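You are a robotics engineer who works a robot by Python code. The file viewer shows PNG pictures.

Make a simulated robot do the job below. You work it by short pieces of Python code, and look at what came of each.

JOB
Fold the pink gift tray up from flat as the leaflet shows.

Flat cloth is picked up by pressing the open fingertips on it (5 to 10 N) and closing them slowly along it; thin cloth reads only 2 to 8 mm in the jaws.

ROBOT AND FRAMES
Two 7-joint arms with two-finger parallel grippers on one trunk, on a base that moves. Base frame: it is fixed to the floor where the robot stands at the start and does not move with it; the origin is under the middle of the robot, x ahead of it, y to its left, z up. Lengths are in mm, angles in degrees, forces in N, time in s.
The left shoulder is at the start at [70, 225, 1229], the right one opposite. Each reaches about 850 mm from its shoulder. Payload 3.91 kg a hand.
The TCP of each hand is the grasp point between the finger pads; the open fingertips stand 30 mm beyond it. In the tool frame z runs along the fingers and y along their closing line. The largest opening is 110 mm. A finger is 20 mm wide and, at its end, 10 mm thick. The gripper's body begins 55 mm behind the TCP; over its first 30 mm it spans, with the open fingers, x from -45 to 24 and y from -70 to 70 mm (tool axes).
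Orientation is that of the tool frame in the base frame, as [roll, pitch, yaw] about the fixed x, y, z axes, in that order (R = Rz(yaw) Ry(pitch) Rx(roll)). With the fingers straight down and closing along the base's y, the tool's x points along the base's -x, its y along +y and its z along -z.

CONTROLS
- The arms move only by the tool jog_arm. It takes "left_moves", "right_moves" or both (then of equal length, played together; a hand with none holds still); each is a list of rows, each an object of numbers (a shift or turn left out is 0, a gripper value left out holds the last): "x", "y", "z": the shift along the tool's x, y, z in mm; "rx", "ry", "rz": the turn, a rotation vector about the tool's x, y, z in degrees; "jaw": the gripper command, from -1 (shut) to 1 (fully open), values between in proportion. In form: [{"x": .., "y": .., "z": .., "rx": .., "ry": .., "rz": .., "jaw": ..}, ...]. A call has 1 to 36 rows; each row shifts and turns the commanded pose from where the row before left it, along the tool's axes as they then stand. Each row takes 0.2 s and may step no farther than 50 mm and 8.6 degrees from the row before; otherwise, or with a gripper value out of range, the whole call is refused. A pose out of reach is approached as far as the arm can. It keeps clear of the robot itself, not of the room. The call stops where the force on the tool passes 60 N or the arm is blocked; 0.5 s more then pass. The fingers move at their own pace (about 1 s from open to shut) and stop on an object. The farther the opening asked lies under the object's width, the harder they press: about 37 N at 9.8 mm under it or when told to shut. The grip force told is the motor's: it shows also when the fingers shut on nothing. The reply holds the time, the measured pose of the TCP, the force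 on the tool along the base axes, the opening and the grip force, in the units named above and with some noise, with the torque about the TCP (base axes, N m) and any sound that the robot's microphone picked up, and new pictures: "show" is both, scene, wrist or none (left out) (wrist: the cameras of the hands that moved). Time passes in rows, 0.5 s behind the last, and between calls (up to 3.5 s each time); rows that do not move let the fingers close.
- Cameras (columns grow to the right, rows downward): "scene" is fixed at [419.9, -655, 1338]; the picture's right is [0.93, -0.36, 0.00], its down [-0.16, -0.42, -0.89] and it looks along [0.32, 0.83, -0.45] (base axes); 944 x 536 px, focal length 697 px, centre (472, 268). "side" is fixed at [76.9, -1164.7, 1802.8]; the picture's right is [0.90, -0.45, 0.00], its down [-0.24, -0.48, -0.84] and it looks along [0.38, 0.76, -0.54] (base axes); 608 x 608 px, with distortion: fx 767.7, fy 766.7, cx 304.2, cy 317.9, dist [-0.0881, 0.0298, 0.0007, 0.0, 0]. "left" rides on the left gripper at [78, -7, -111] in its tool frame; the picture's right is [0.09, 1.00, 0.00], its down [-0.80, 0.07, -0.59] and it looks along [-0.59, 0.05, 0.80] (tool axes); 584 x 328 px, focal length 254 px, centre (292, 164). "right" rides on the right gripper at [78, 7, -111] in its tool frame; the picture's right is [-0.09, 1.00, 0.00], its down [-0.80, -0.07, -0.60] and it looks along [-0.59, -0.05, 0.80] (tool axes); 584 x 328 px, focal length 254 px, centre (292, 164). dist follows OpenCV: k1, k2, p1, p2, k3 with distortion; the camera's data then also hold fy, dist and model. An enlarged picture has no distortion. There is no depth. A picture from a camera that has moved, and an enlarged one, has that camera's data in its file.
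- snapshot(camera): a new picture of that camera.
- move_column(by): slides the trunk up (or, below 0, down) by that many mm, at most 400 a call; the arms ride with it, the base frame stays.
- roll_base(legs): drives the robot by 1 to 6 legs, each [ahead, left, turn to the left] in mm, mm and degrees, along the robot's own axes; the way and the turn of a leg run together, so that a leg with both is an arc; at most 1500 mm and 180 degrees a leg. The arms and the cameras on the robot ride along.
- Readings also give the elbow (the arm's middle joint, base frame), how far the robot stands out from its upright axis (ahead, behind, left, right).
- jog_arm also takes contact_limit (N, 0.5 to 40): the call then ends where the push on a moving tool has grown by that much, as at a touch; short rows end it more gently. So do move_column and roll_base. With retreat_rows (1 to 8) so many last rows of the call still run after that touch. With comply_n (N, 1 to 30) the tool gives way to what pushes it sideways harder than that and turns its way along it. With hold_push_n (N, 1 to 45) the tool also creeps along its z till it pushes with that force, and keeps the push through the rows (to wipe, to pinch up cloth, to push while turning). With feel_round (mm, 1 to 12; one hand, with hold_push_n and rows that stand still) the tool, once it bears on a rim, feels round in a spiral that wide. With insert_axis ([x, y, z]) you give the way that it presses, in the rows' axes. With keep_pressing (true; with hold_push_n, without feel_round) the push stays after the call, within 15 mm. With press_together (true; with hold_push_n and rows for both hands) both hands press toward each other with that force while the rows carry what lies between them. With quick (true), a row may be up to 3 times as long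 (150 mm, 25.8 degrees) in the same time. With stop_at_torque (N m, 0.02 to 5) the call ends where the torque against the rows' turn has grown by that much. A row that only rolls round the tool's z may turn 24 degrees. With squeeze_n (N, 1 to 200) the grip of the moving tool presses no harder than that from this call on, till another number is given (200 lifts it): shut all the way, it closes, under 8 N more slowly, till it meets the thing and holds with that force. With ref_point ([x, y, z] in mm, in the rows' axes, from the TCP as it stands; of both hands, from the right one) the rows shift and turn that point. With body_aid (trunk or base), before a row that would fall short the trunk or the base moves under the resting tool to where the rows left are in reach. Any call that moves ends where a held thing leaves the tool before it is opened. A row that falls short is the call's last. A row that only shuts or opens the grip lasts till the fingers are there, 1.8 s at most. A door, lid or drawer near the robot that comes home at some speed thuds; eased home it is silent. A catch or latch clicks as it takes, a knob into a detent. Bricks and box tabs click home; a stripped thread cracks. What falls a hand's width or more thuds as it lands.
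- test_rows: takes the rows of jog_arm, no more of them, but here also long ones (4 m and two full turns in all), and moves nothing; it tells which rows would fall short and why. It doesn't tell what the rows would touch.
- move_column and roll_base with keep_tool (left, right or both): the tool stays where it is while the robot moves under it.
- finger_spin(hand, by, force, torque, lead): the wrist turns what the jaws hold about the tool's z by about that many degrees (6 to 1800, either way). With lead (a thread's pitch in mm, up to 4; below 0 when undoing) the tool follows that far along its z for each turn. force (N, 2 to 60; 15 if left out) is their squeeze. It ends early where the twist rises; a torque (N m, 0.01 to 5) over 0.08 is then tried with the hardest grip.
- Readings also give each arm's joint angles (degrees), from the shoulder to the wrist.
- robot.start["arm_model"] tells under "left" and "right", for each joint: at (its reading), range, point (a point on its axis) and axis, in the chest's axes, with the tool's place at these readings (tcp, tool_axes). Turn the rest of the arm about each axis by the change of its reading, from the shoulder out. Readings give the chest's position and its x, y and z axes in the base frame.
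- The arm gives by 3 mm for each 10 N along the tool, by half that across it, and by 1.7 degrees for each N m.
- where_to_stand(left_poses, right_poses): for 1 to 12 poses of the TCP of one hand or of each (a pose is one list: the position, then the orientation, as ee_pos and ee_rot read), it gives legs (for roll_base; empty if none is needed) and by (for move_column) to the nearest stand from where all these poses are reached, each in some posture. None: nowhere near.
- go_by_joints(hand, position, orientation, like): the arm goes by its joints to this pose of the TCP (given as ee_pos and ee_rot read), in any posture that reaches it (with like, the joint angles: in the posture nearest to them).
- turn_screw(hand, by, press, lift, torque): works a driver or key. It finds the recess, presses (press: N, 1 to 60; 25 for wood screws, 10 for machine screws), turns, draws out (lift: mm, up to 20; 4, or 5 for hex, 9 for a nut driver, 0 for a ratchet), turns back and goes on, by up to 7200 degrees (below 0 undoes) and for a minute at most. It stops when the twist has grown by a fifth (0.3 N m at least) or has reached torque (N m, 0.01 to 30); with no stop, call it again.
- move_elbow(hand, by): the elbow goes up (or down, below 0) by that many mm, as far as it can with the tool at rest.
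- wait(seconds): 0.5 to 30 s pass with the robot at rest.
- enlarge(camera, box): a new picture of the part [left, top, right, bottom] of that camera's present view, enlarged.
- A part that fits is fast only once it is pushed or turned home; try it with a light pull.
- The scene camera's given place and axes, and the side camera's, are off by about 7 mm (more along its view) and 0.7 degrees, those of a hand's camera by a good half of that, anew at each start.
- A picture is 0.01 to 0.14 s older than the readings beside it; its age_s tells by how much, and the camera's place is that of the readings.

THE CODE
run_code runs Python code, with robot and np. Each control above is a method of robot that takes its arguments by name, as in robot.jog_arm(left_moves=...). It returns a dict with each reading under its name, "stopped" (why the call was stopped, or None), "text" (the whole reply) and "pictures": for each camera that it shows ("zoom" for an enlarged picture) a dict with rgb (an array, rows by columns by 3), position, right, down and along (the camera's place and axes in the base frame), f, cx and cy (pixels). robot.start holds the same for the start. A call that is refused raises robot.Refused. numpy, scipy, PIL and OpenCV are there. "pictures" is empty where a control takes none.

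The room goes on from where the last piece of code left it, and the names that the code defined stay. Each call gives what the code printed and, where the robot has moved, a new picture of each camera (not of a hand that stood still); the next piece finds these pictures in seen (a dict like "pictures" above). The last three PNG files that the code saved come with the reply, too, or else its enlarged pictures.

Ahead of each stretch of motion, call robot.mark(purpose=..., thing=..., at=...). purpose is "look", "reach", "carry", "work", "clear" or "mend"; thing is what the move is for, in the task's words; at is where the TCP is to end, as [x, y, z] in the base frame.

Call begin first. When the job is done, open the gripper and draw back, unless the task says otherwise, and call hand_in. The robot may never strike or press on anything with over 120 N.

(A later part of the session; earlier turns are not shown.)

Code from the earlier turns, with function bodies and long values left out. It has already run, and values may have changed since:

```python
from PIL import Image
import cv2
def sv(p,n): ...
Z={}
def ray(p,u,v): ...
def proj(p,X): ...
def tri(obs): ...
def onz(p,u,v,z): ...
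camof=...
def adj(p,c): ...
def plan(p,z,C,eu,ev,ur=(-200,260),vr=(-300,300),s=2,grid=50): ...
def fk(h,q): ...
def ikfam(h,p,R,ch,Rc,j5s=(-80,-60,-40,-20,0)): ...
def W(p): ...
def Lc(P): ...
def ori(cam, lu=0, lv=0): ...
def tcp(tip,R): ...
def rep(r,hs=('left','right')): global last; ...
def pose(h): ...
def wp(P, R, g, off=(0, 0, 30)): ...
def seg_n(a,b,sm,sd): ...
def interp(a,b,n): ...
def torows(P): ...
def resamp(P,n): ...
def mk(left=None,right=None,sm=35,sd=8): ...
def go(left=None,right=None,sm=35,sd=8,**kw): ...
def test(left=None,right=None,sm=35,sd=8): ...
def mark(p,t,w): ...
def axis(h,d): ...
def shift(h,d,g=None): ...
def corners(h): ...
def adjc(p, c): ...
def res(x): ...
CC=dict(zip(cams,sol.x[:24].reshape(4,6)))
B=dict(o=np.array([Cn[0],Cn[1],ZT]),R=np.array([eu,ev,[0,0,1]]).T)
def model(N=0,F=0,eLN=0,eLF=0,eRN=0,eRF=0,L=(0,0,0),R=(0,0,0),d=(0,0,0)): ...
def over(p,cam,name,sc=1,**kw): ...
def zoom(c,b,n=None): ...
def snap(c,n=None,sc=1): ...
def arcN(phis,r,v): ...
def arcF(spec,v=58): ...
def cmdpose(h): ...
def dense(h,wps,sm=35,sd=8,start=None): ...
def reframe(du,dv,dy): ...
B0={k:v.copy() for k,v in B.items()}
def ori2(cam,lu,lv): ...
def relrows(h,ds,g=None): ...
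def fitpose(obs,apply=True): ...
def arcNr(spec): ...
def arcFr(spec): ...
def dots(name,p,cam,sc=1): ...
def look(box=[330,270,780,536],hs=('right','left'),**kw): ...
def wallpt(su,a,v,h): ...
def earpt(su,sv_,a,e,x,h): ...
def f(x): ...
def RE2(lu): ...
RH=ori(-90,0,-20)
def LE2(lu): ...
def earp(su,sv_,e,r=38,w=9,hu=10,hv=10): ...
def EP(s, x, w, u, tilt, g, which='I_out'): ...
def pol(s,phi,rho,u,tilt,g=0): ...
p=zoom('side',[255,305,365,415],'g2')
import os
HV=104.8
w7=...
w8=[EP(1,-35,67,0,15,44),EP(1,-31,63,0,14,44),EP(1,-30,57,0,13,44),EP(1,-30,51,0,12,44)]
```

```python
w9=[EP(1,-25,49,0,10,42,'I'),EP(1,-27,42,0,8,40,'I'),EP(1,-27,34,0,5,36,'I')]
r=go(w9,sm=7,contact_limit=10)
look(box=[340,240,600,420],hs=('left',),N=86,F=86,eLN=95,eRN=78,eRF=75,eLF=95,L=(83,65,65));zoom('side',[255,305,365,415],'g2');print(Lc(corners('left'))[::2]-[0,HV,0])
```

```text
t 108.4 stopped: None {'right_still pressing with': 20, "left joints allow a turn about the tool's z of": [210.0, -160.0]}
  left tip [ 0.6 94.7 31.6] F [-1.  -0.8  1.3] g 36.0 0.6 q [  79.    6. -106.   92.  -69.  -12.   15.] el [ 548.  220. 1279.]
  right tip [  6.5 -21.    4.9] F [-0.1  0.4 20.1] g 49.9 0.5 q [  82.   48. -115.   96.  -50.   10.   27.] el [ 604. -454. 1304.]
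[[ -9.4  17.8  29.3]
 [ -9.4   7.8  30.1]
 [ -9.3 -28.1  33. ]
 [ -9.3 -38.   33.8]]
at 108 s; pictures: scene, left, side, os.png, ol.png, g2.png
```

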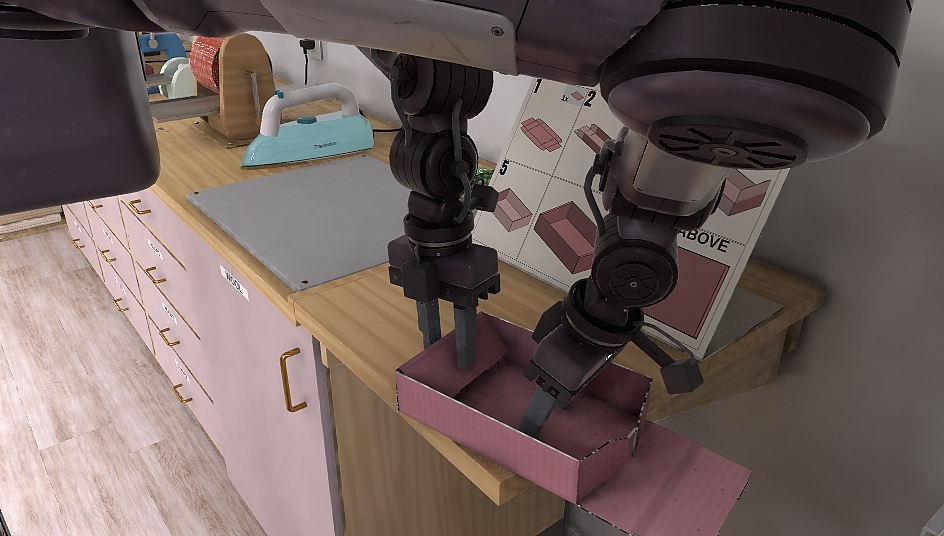

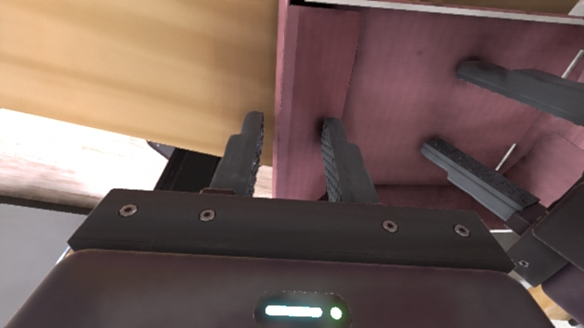

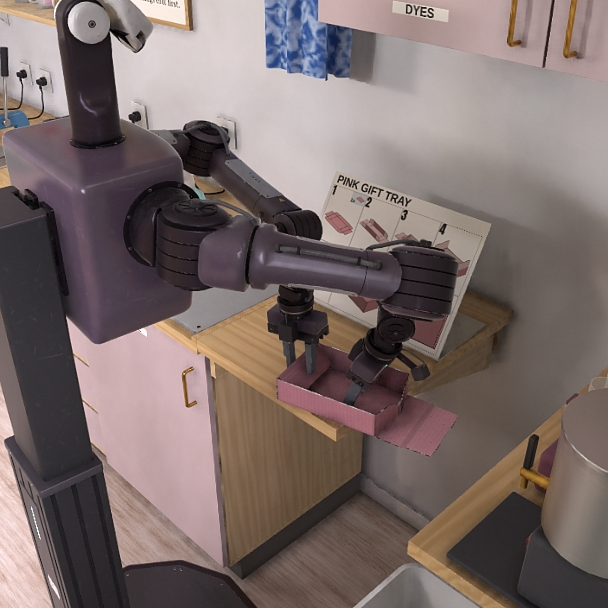

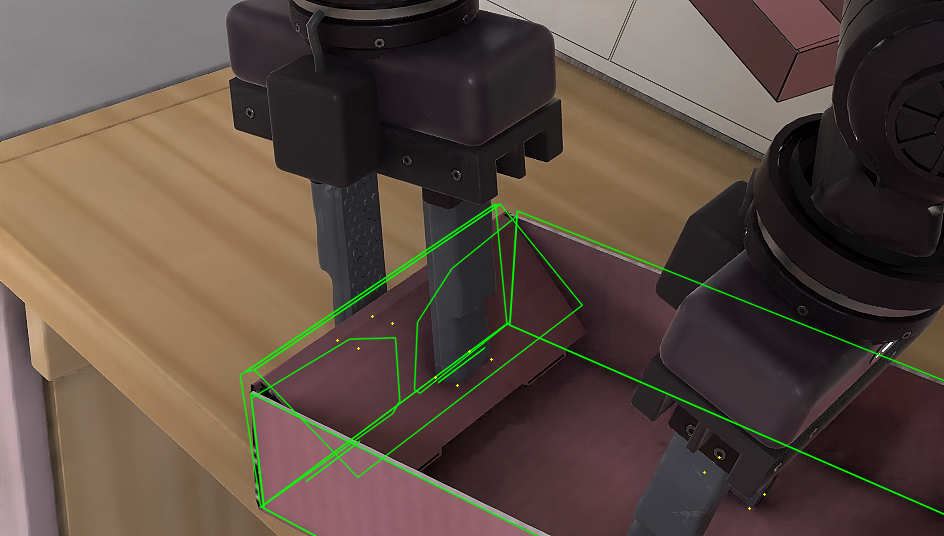

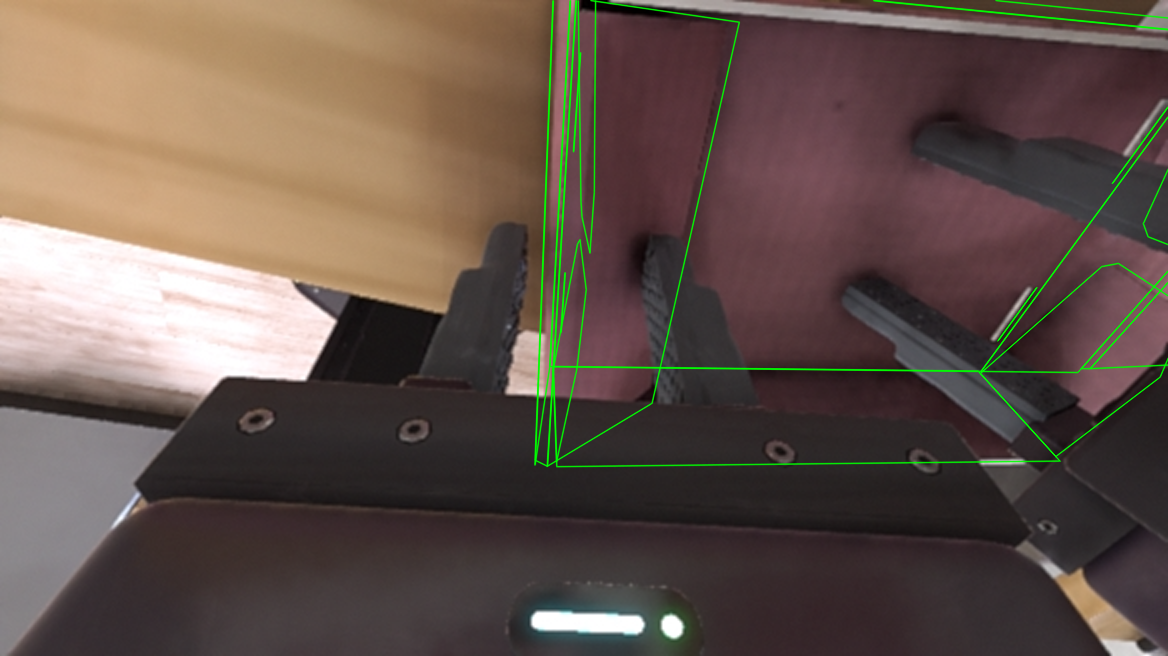

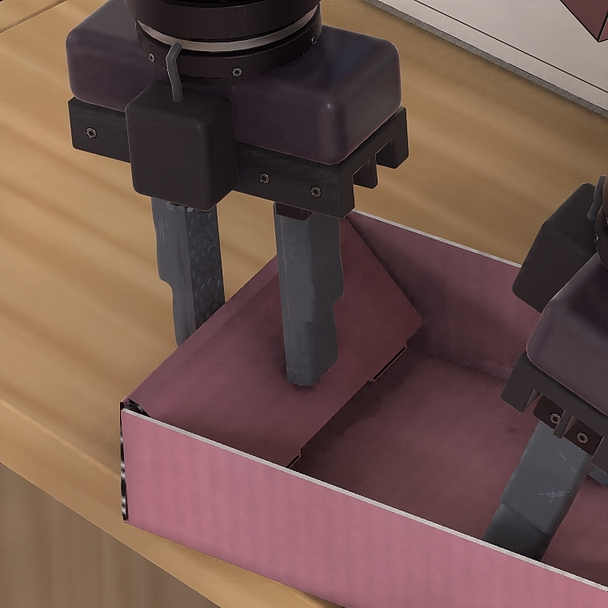

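```python
w10=[EP(1,-25,26,0,3,30,'I'),EP(1,-21,21,0,1,24,'I'),EP(1,-16,18,0,0,18,'I'),EP(1,-12,17,0,0,14,'I')]
mark('work','press the left inner wall home into its slots',EP(1,-2,15,0,0,0,'C'))
r=go(w10,sm=7,contact_limit=10);print(Lc(corners('left'))[::2]-[0,HV,0])
zoom('scene',[380,290,540,420],'g1')
if not r['stopped']:
    r=go([EP(1,-4,17,0,0,0,'C'),EP(1,-3,17,0,0,0,'C')]+[EP(1,-2.2,17,0,0,0,'C')]*4,squeeze_n=12);print(r['text']);print(Lc(corners('left'))[::2]-[0,HV,0])
zoom('scene',[380,290,540,420],'g3');zoom('side',[255,305,365,415],'g2')
```

```text
t 110.0 stopped: stopped in row 4 (left hand): the force on the tool changed by as much as was asked; the commanded pose now lies on the row's line, as far along as the tool got {'right_still pressing with': 20, "left joints allow a turn about the tool's z of": [210.0, -160.0], 'stopped in row 4 (left hand)': "the force on the tool changed by as much as was asked; the commanded pose now lies on the row's line, as far along as the tool got"}
  left tip [ 1.8 97.7 20.4] F [-0.2  1.   4.5] g 16.9 8.9 q [  79.    1. -107.   86.  -72.  -10.   15.] el [ 553.  199. 1277.]
  right tip [  6.4 -21.    4.9] F [ 0.1 -0.6 20.8] g 49.9 0.3 q [  82.   48. -115.   96.  -50.   10.   27.] el [ 604. -454. 1304.]
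[[ -8.2  11.3  20.3]
 [ -8.2   1.3  20.4]
 [ -8.1 -15.6  20.4]
 [ -8.1 -25.6  20.4]]
at 110 s; pictures: scene, left, side, g1.png, g3.png, g2.png
```

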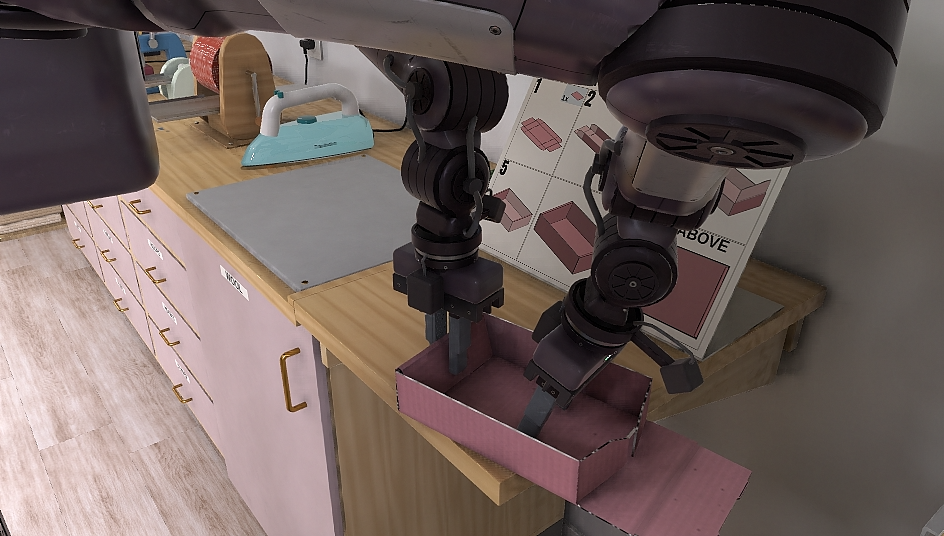

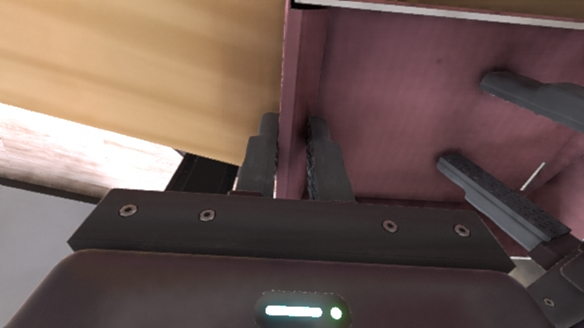

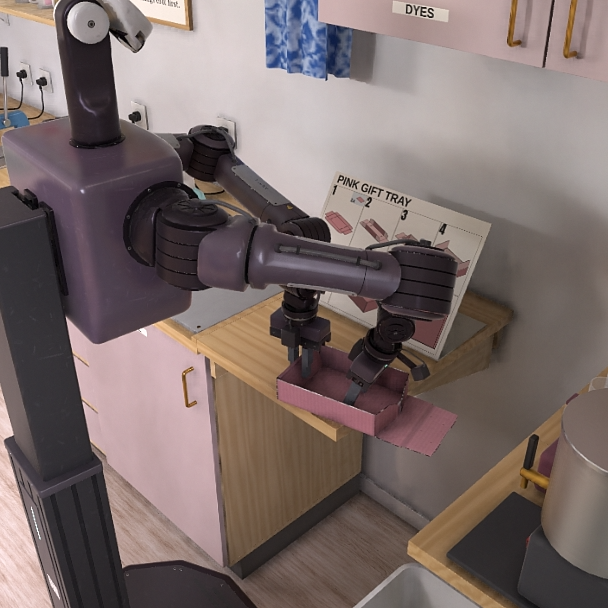

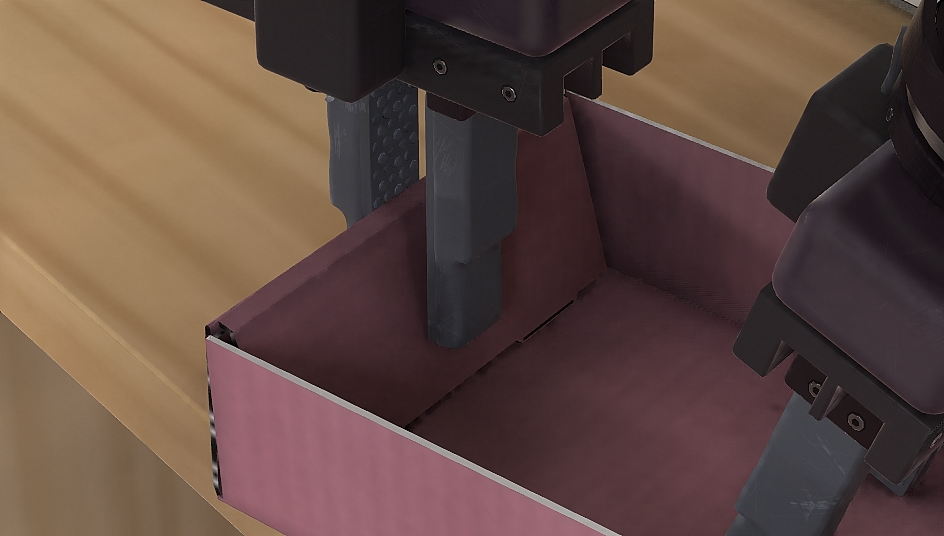

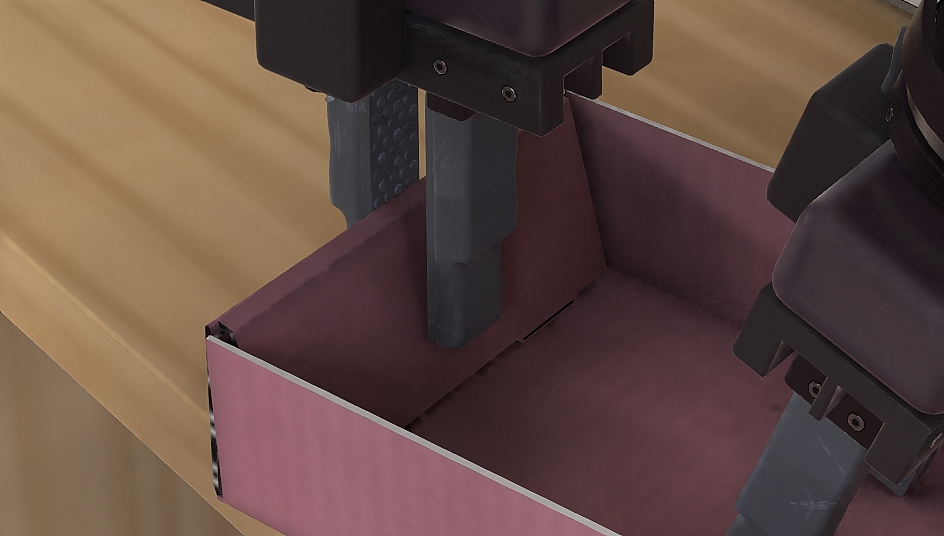

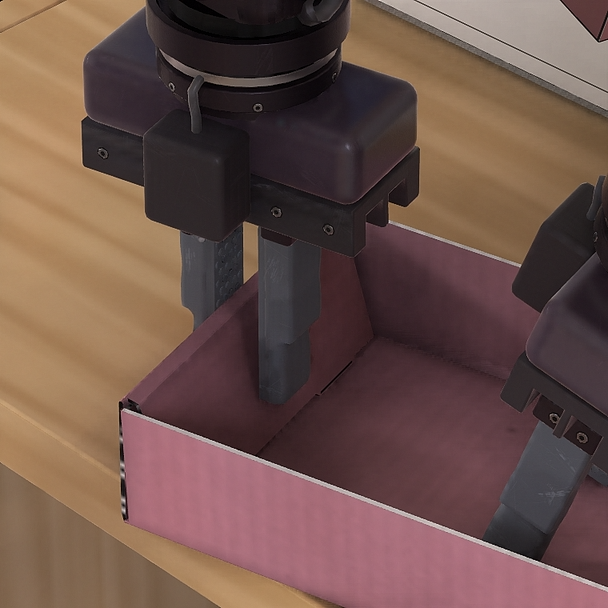

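```python
w=[EP(1,-14.5,22.5,1,0,14,'I'),EP(1,-12,24,1,0,14,'I'),EP(1,-9.5,24.5,1,0,14,'I')]
r=go(w,sm=4,contact_limit=16);print(r['text']);print(Lc(corners('left'))[::2]-[0,HV,0])
zoom('scene',[380,290,540,420],'g3');zoom('left',[220,0,420,200],'g2')
```

```text
t 111.0 stopped: None {'right_still pressing with': 20, "left joints allow a turn about the tool's z of": [210.0, -160.0]}
  left tip [ 0.1 98.8 22.3] F [ 1.2 -5.6 -3.3] g 16.2 6.1 q [  79.    2. -107.   87.  -72.  -10.   15.] el [ 551.  204. 1280.]
  right tip [  6.4 -20.9   5.2] F [-1.8  2.6 19. ] g 49.9 0.9 q [  82.   48. -115.   96.  -50.   10.   27.] el [ 605. -452. 1304.]
time_s: 111.0
left_ee_pos: [624.1, -63.4, 924.2]
left_ee_rot: [179.9, 0.0, 31.5]
left_force: [4.0, -4.1, -3.3]
left_moment: [-0.15, -0.18, 0.1]
left_gripper_width: 16.2
left_grasp_force: 6.1
left_joint angles: [78.9, 1.7, -106.9, 87.1, -72.1, -10.5, 15.2]
left_elbow: [550.9, 204.4, 1279.9]
right_ee_pos: [697.7, -170.9, 905.3]
right_ee_rot: [-179.7, 20.2, -58.2]
right_force: [-2.9, 1.3, 19.0]
right_still pressing with: 20
right_moment: [-0.09, 0.26, 0.05]
right_gripper_width: 49.9
right_grasp_force: 0.9
right_joint angles: [82.2, 48.3, -115.1, 96.2, -50.3, 9.5, 26.9]
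right_elbow: [604.6, -452.3, 1304.0]
left joints allow a turn about the tool's z of: [210.0, -160.0]
trunk travel left (down, up): [-837.0, 103.0]
robot x, y, heading: [238.8, -85.2, 11.9]
stands out: [508.0, 265.0, 284.0, 517.0]
chest position: [245.4, -84.5, 1341.3]
chest axes: [[0.9789, 0.2044, -0.0032], [-0.2044, 0.9789, 0.0017], [0.0034, -0.001, 1.0]]
[[ -9.8  12.1  22.2]
 [ -9.8   2.1  22.2]
 [ -9.9 -14.1  22.3]
 [ -9.9 -24.1  22.3]]
at 111 s; pictures: scene, side, g3.png, g2.png
```

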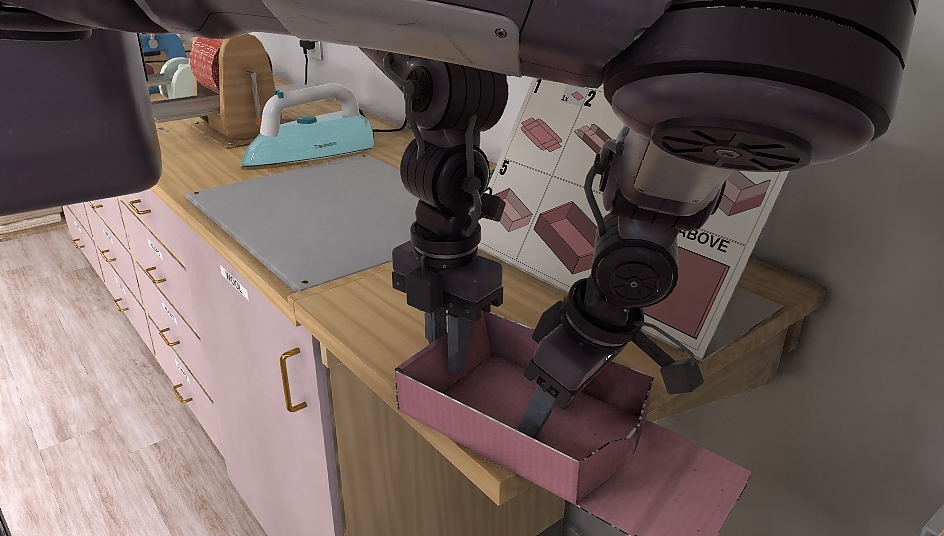

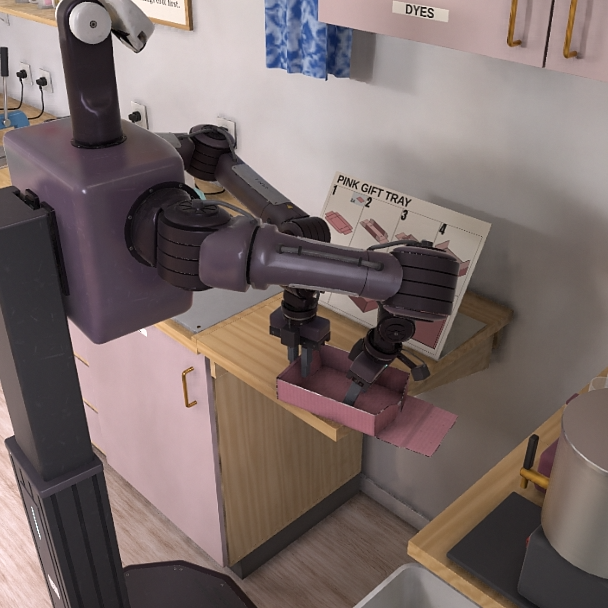

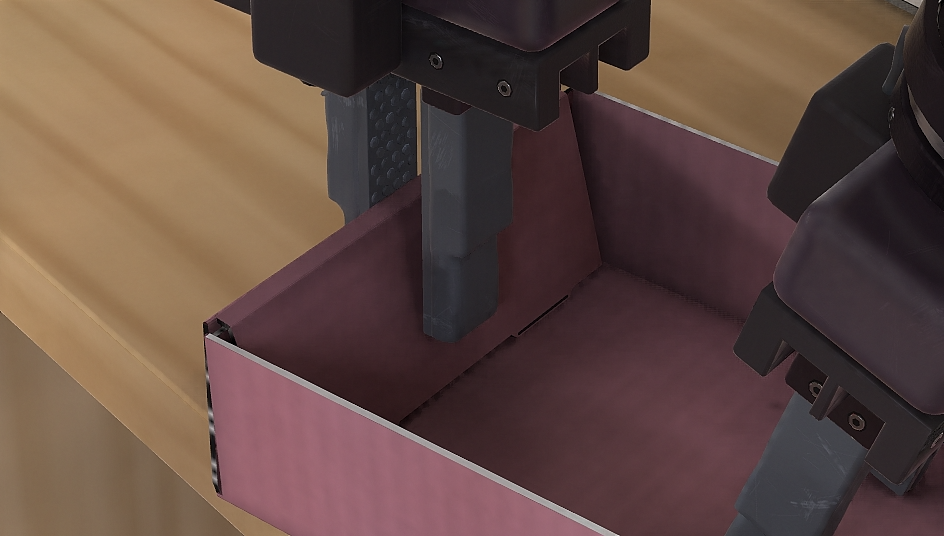

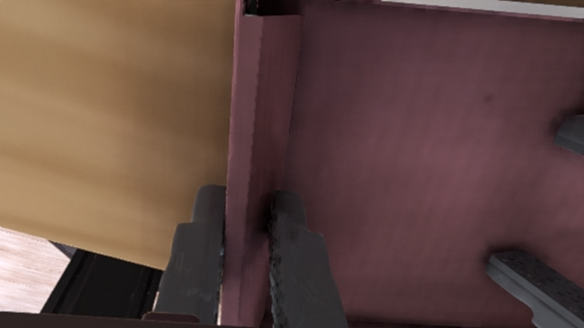

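```python
def big(c,b,n,crop=None,k=3):
    p=zoom(c,b);Z[n]=p;camof[n]=c;im=np.array(p['rgb']).astype(float)
    if crop:im=im[crop[1]:crop[3],crop[0]:crop[2]]
    im=np.clip(255*(im/255)**.7,0,255).astype(np.uint8)
    Image.fromarray(cv2.resize(im,None,fx=k,fy=k,interpolation=cv2.INTER_CUBIC)).save(n+'.png')
big('scene',[385,320,515,409],'h1',k=1.5)
big('side',[270,330,350,410],'h2',k=1.6)
big('scene',[385,355,425,385],'h3',k=1)
print(Z['h1']['f'],Z['h3']['f'])
```

```text
4200.0 11158.1
at 111 s; pictures: h1.png, h2.png, h3.png
```

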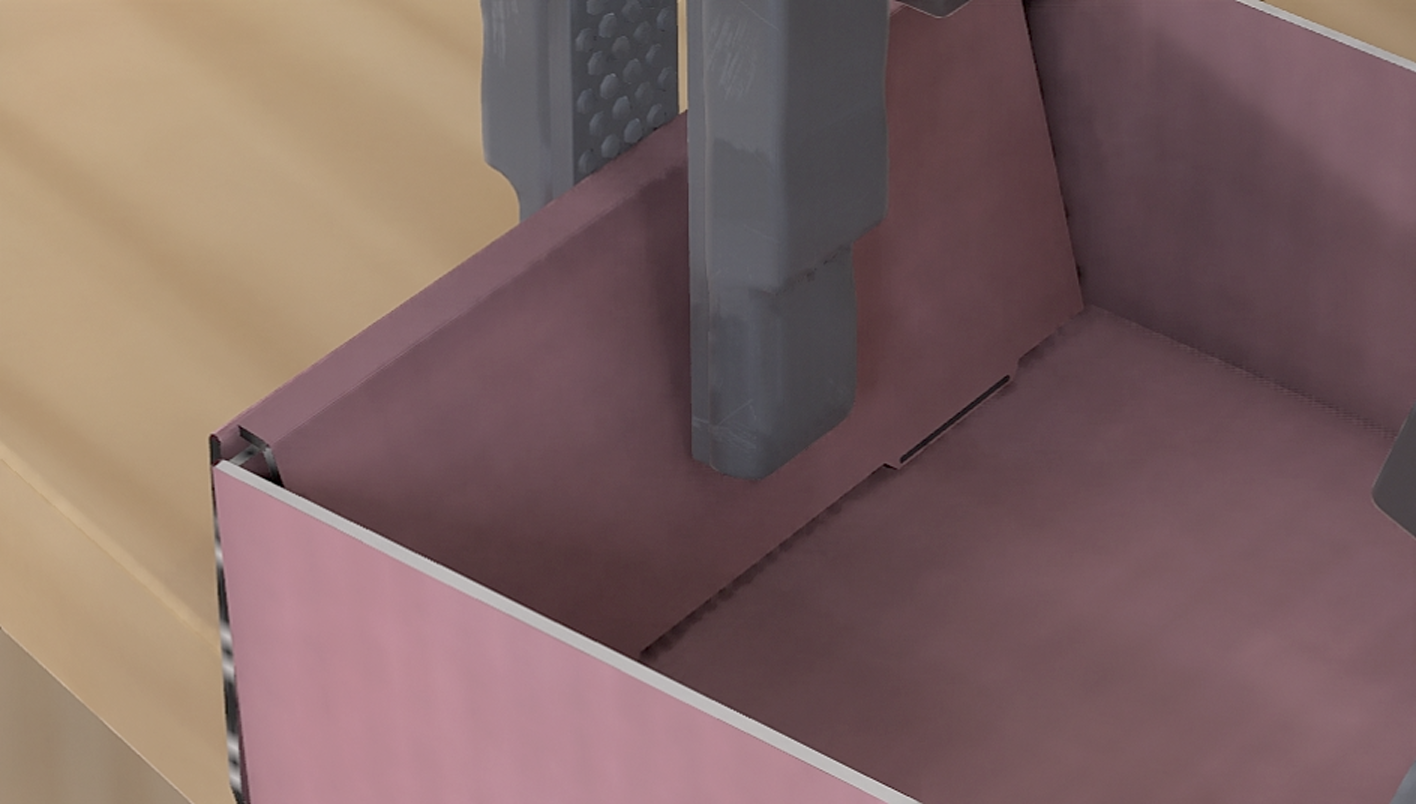

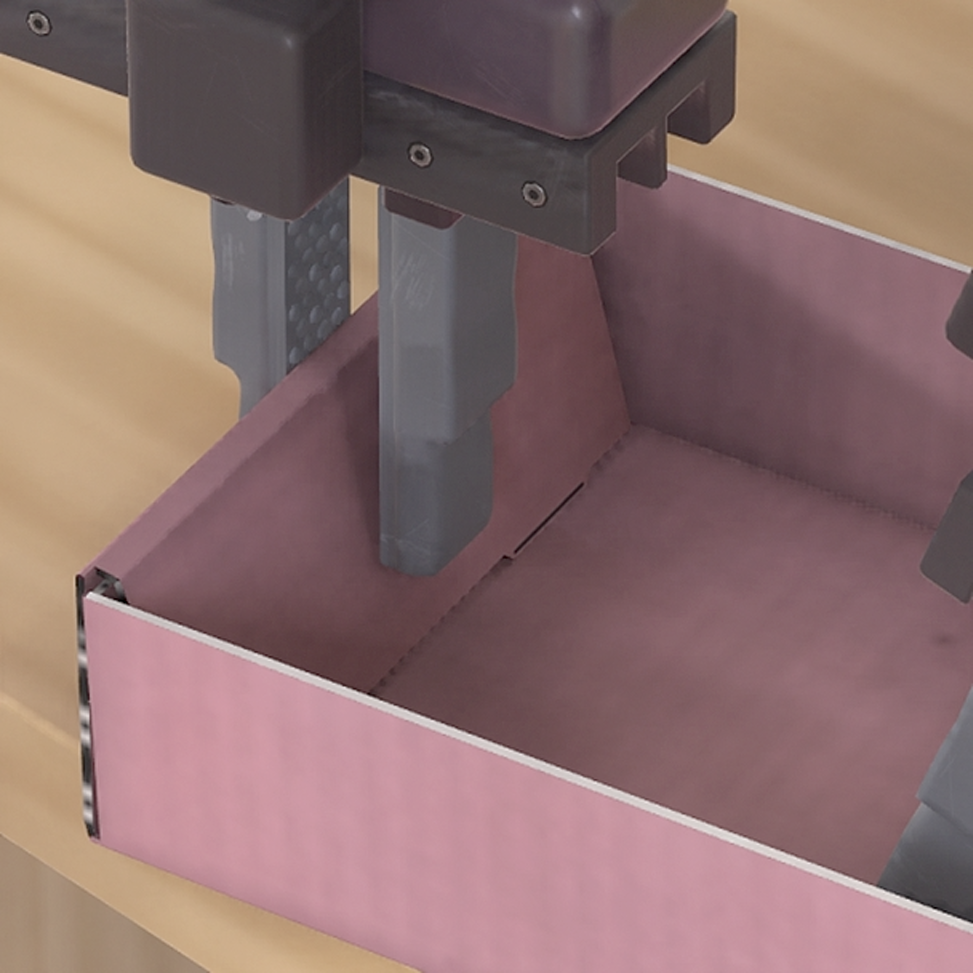

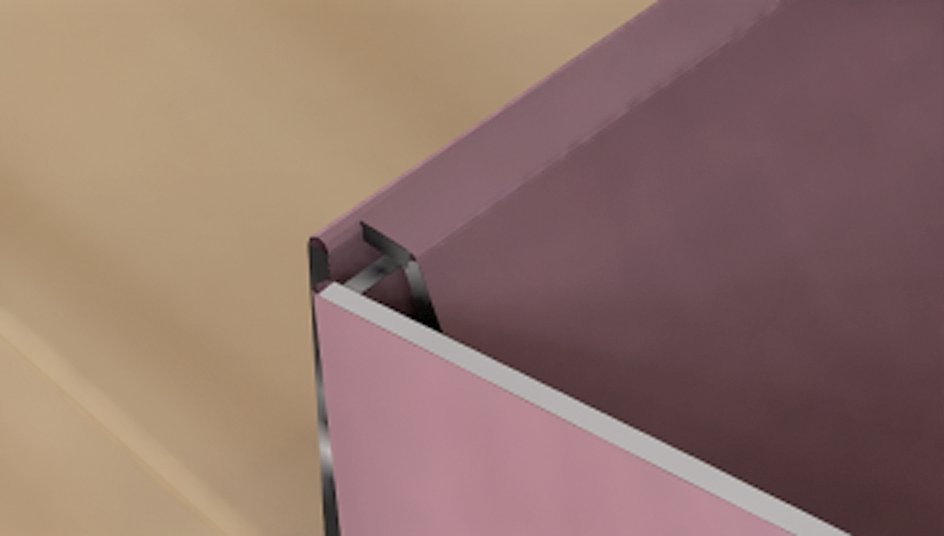

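```python
def onu(n,u,v,U,k=1):
    o,d=ray(adjc(Z[n],CC[camof[n]]),u/k,v/k);o=Lc(o);d=d@B['R'];return o+d*(U-o[0])/d[0]-[0,HV,0]
def onw(n,u,v,w,k=1):
    o,d=ray(adjc(Z[n],CC[camof[n]]),u/k,v/k);o=Lc(o);d=d@B['R'];return o+d*(w-o[2])/d[2]-[0,HV,0]
print('far bottom corner',onu('h1',1088,308,65.4,1.5),onu('h2',632,424,65.4,1.6))
print('floor crease',onw('h1',1200,350,1.6,1.5),onw('h1',1390,436,1.6,1.5))
print('tab',onu('h1',898,468,26,1.5),onu('h1',1014,379,49,1.5),onw('h1',898,468,1.6,1.5),onw('h1',1014,379,1.6,1.5))
print('endwall top',onu('h3',318,240,-71.6),'strip',onu('h3',362,226,-69),onu('h3',415,260,-69),'wall top',onu('h3',322,287,-73.5),onw('h3',322,287,52))
def f0(n,u,v):
    P=onz(adjc(Z[n],CC['scene']),u,v,872.8);return (P-B0['o'])@B0['R']
print([f0('e',*p) for p in[(478,489),(513,445),(527,443),(586,368),(583,357),(686,222),(699,221),(749,156),(745,147),(771,111),(181,374),(191,366),(211,375)]])
```

```text
far bottom corner [ 65.4 -19.7   4.7] [ 65.4 -19.    4.8]
floor crease [ 70.3 -33.9   1.6] [ 69.7 -63.4   1.6]
tab [ 26.  -19.3   2. ] [ 49.  -20.1   2.9] [ 26.4 -19.    1.6] [ 50.5 -19.    1.6]
endwall top [-71.6   1.9  52.8] strip [-69.    0.6  53. ] [-69.   -3.9  52.4] wall top [-73.5  -0.1  51.2] [-74.3  -0.9  52. ]
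[array([ -65. , -212.5,    0.9]), array([ -51.3, -212.7,    0.9]), array([ -49.3, -214.4,    0.9]), array([ -25. , -214.7,    0.9]), array([ -22.7, -213.1,    0.9]), array([  24.4, -213.1,    0.9]), array([  26.2, -214.9,    0.9]), array([  50.6, -215. ,    0.9]), array([  52.8, -213.3,    0.9]), array([  66.7, -213.1,    0.9]), array([ -71.3, -157.7,    0.9]), array([ -68.3, -158.1,    0.9]), array([ -68.2, -162.1,    0.9])]
at 111 s; pictures: none, as the robot has not moved
```

```python
w=[EP(1,-18.5,21,0,0,21,'I'),EP(1,-19,19,0,0,21,'I'),EP(1,-19,13,0,0,21,'I'),EP(1,-19,7.5,0,0,21,'I')]
r=go(w,sm=8,contact_limit=16);print(Lc(corners('left'))[::2]-[0,HV,0])
if not r['stopped']:
    w=[EP(1,-8,7.5,0,0.5,16,'C'),EP(1,-7,7.5,0,1,12,'C'),EP(1,-5.5,7.7,0,1.5,12,'C'),EP(1,-4.5,8,0,1.5,0,'C'),EP(1,-3.2,8,0,1,0,'C'),EP(1,-2,8,0,0,0,'C'),EP(1,-1.6,8,0,0,0,'C'),EP(1,-1.6,8,0,0,0,'C')]
    r=go(w,squeeze_n=25);print(r['text'][-700:]);print(Lc(corners('left'))[::2]-[0,HV,0])
big('scene',[385,320,515,409],'h1',k=1.3);big('scene',[385,355,425,385],'h3',k=1)
```

```text
t 112.3 stopped: None {'right_still pressing with': 20, "left joints allow a turn about the tool's z of": [200.0, -160.0]}
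  left tip [-0.4 97.4  8.1] F [ 0.1 -2.7  2.7] g 21.5 1.4 q [  78.    0. -108.   84.  -71.  -11.   14.] el [ 554.  192. 1270.]
  right tip [  6.2 -20.5   4.9] F [-0.4 -0.2 21.1] g 49.9 0.5 q [  82.   48. -115.   96.  -50.   10.   27.] el [ 605. -451. 1304.]
[[-10.3  13.3   8.1]
 [-10.3   3.3   8.1]
 [-10.4 -18.2   8. ]
 [-10.4 -28.2   7.9]]
t 114.4 stopped: None {'right_still pressing with': 20, "left joints allow a turn about the tool's z of": [210.0, -160.0]}
  left tip [  0.9 103.4   8.7] F [ 2.3 -2.9  1.7] g 5.6 22.3 q [  78.    2. -108.   86.  -71.  -12.   14.] el [ 551.  201. 1268.]
  right tip [  6.2 -20.5   4.9] F [ 0.   1.5 21. ] g 49.9 0.9 q [  82.   48. -115.   96.  -50.   10.   27.] el [ 605. -451. 1304.]
6.3, -70.7, -11.5, 14.5]
left_elbow: [551.0, 201.1, 1268.1]
right_ee_pos: [697.4, -170.6, 905.0]
right_ee_rot: [-179.8, 20.2, -58.2]
right_force: [-0.8, 1.3, 21.0]
right_still pressing with: 20
right_moment: [-0.11, 0.31, 0.1]
right_gripper_width: 49.9
right_grasp_force: 0.9
right_joint angles: [82.1, 48.2, -115.1, 96.0, -50.2, 9.5, 26.8]
right_elbow: [605.1, -450.9, 1303.8]
left joints allow a turn about the tool's z of: [210.0, -160.0]
trunk travel left (down, up): [-837.0, 103.0]
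robot x, y, heading: [238.7, -85.2, 11.9]
stands out: [508.0, 265.0, 286.0, 516.0]
chest position: [244.1, -84.0, 1341.5]
chest axes: [[0.9788, 0.2048, -0.0028], [-0.2048, 0.9788, 0.0008], [0.0029, -0.0002, 1.0]]
[[ -9.1  11.4   8.6]
 [ -9.1   1.4   8.6]
 [ -9.1  -4.2   8.6]
 [ -9.  -14.2   8.7]]
at 114 s; pictures: scene, left, side, h1.png, h3.png
```

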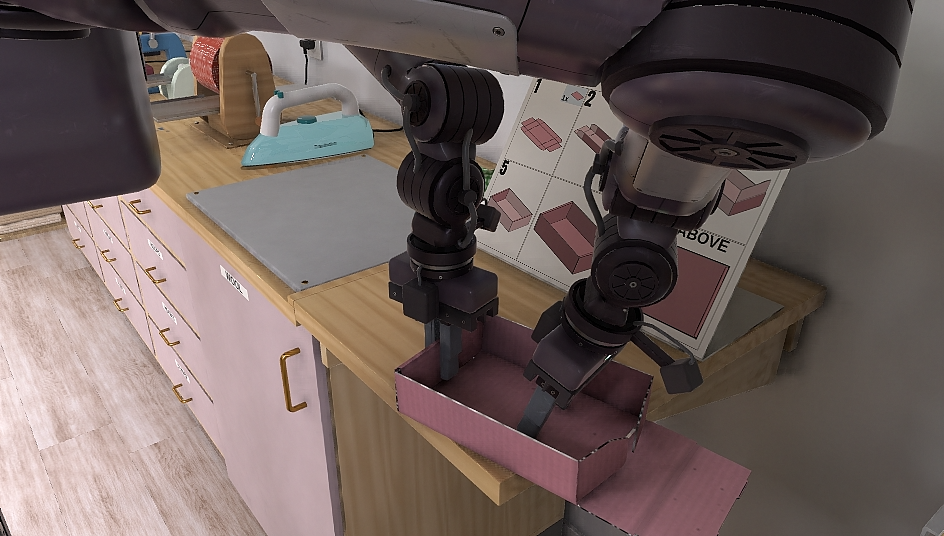

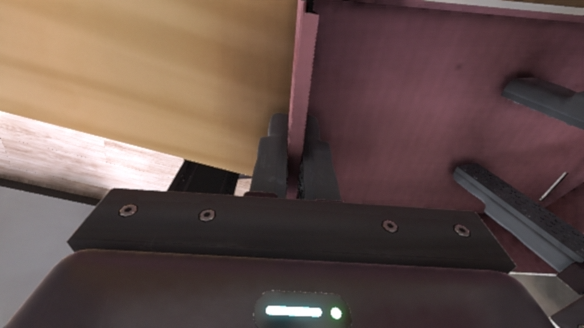

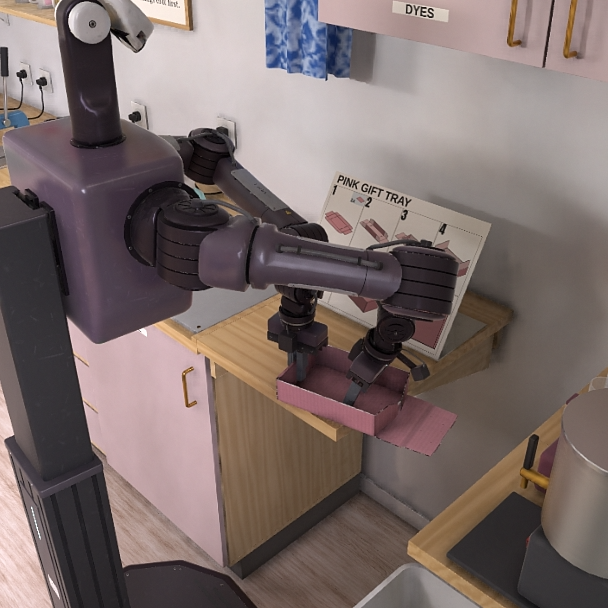

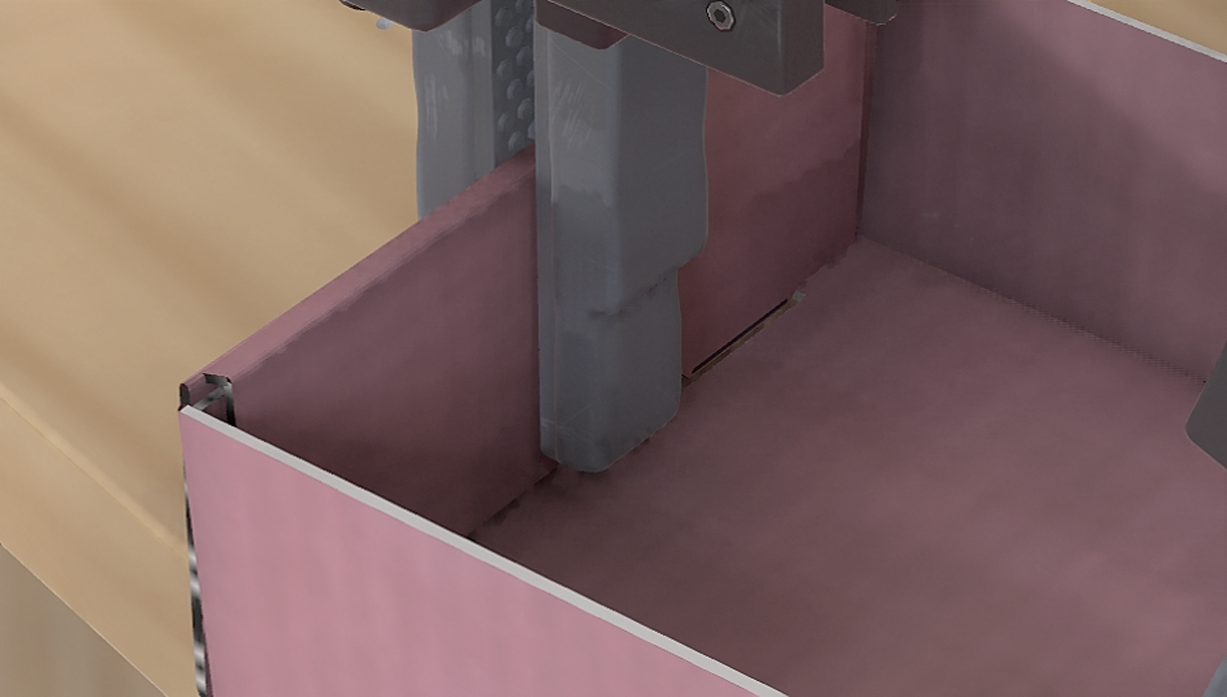

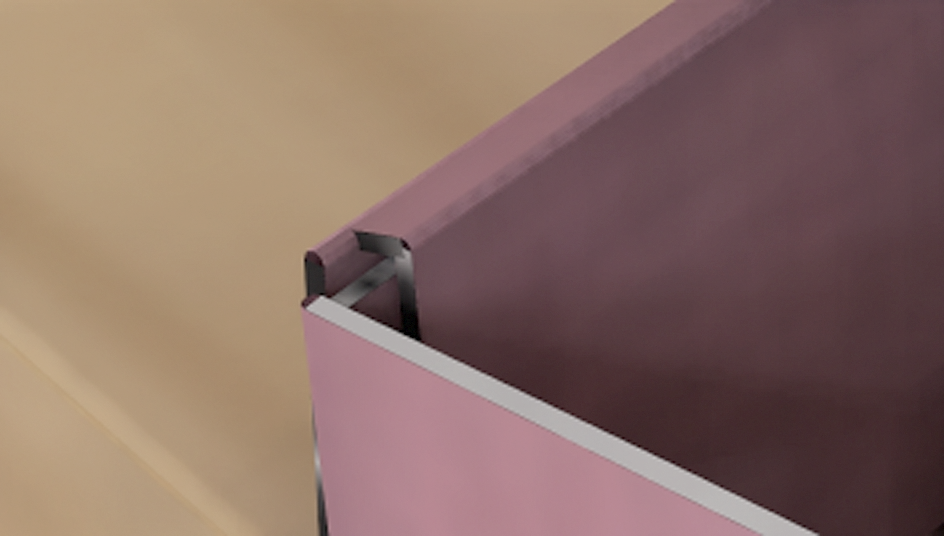

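```python
r=robot.jog_arm(left_moves=relrows('left',[[0,0,0],[0,0,0]]+[[0,0,-1.4]]*5,0),squeeze_n=9,contact_limit=25);rep(r);print(Lc(corners('left'))[::2]-[0,HV,0])
big('scene',[385,320,515,409],'h1',k=1.3);big('scene',[385,355,425,385],'h3',k=1)
```

```text
t 116.1 stopped: None {'right_still pressing with': 20, "left joints allow a turn about the tool's z of": [210.0, -160.0], 'heard': 'click, click'}
  left tip [  1.  103.6   5.2] F [ 0.9 -1.4 13.7] g 6.6 10.1 q [  77.    2. -108.   86.  -70.  -12.   14.] el [ 550.  203. 1270.]
  right tip [  6.1 -20.4   5. ] F [ 0.6  1.2 19.9] g 49.9 0.7 q [  82.   48. -115.   96.  -50.   10.   27.] el [ 605. -451. 1304.]
[[ -9.   12.1   5.1]
 [ -9.    2.1   5.1]
 [ -9.   -4.5   5.2]
 [ -9.1 -14.5   5.2]]
at 116 s; pictures: scene, side, h1.png, h3.png
```

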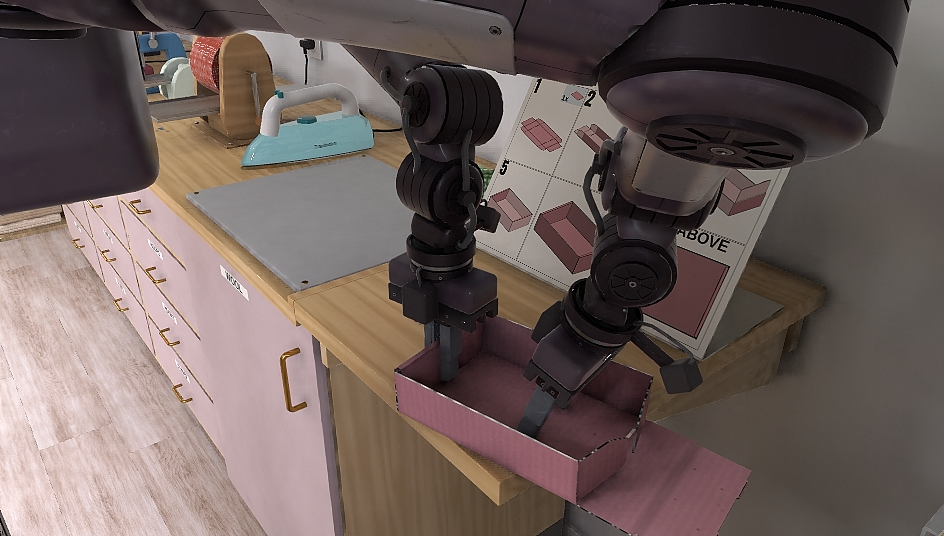

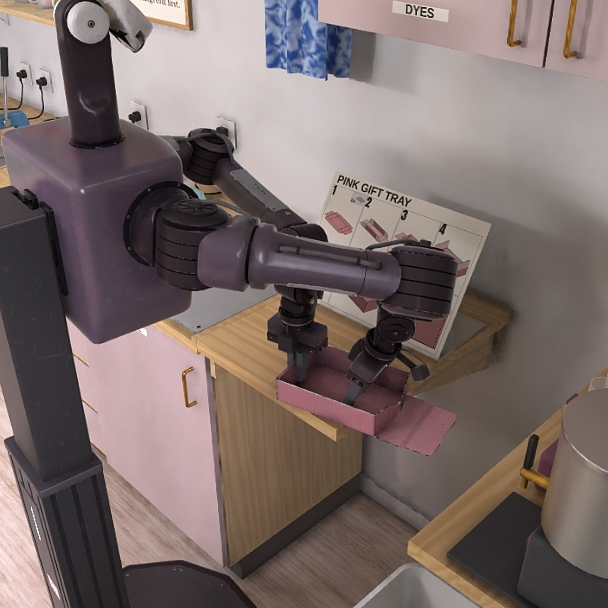

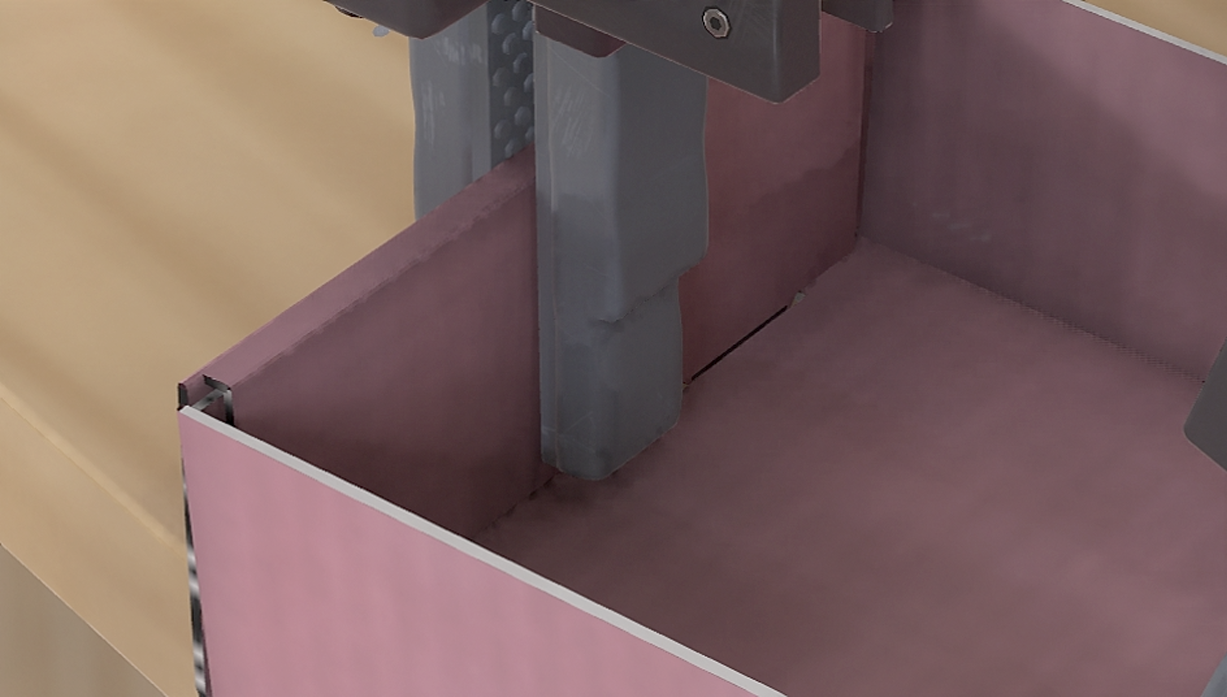

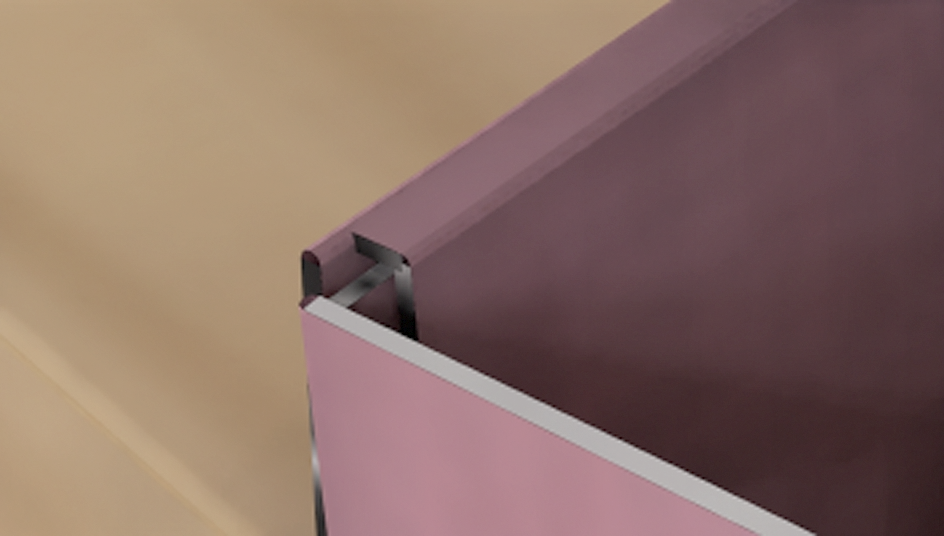

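```python
DD=np.array([55,78,0.]);off=B['R']@DD
def sh(w):return (w[0]+off,w[1],w[2])
pL,RL=pose('left');pL=pL+[0,0,0.4]
Rw=[wp([6,-32,40],RH,40),wp([8,-45,76],ori(-100,0,-22),20),wp([20,-75,84],ori(-135,0,-30),0),sh(EP(-1,112,50,0,38,0)),sh(EP(-1,128,16,0,40,0))]
PR=dense('right',Rw,30,8);n=len(PR)-1;print(n)
k0=4;k1=13
fr=np.clip((np.arange(1,n+1)-k0)/(k1-k0),0,1);fr=fr*fr*(3-2*fr)
PL=[(*cmdpose('left'),None)]+[(pL+off*f_,RL,None) for f_ in fr]
for p_,f_ in zip(PR[1:],fr):print(Lc(p_[0]+p_[1]@[0,0,30])-DD*f_,end=' ')
m=dict(left_moves=torows(PL),right_moves=torows(PR));print(robot.test_rows(**m)['text'])
t=test(None,Rw+[sh(x) for x in[EP(-1,103,-16,0,40,0),pol(-1,25,93,0,40),pol(-1,58,85,0,40),pol(-1,88,85,0,30),EP(-1,-39,69,0,16,44),EP(-1,-2,8,0,0,0,'C')]],sm=45)
```

```text
17
[  6.  -25.8  19.7] [  6. -32.  40.] [  7.  -38.5  58. ] [  8. -45.  76.] [  8.3 -53.7  77.6] [  5.5 -66.8  79.1] [  0.6 -83.2  80.7] [  -5.5 -101.5   82.4] [ -12.1 -120.5   84. ] [ -15.1 -144.7   77.3] [ -16.8 -167.    70.6] [ -16.  -186.1   63.9] [ -12.  -200.7   57.2] [  -6.1 -212.7   50.5] [   0.  -224.7   43.8] [   0.  -232.6   26.7] [   0.  -240.5    9.6] every row is in reach
26 every row is in reach
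at 116 s; pictures: scene, side
```

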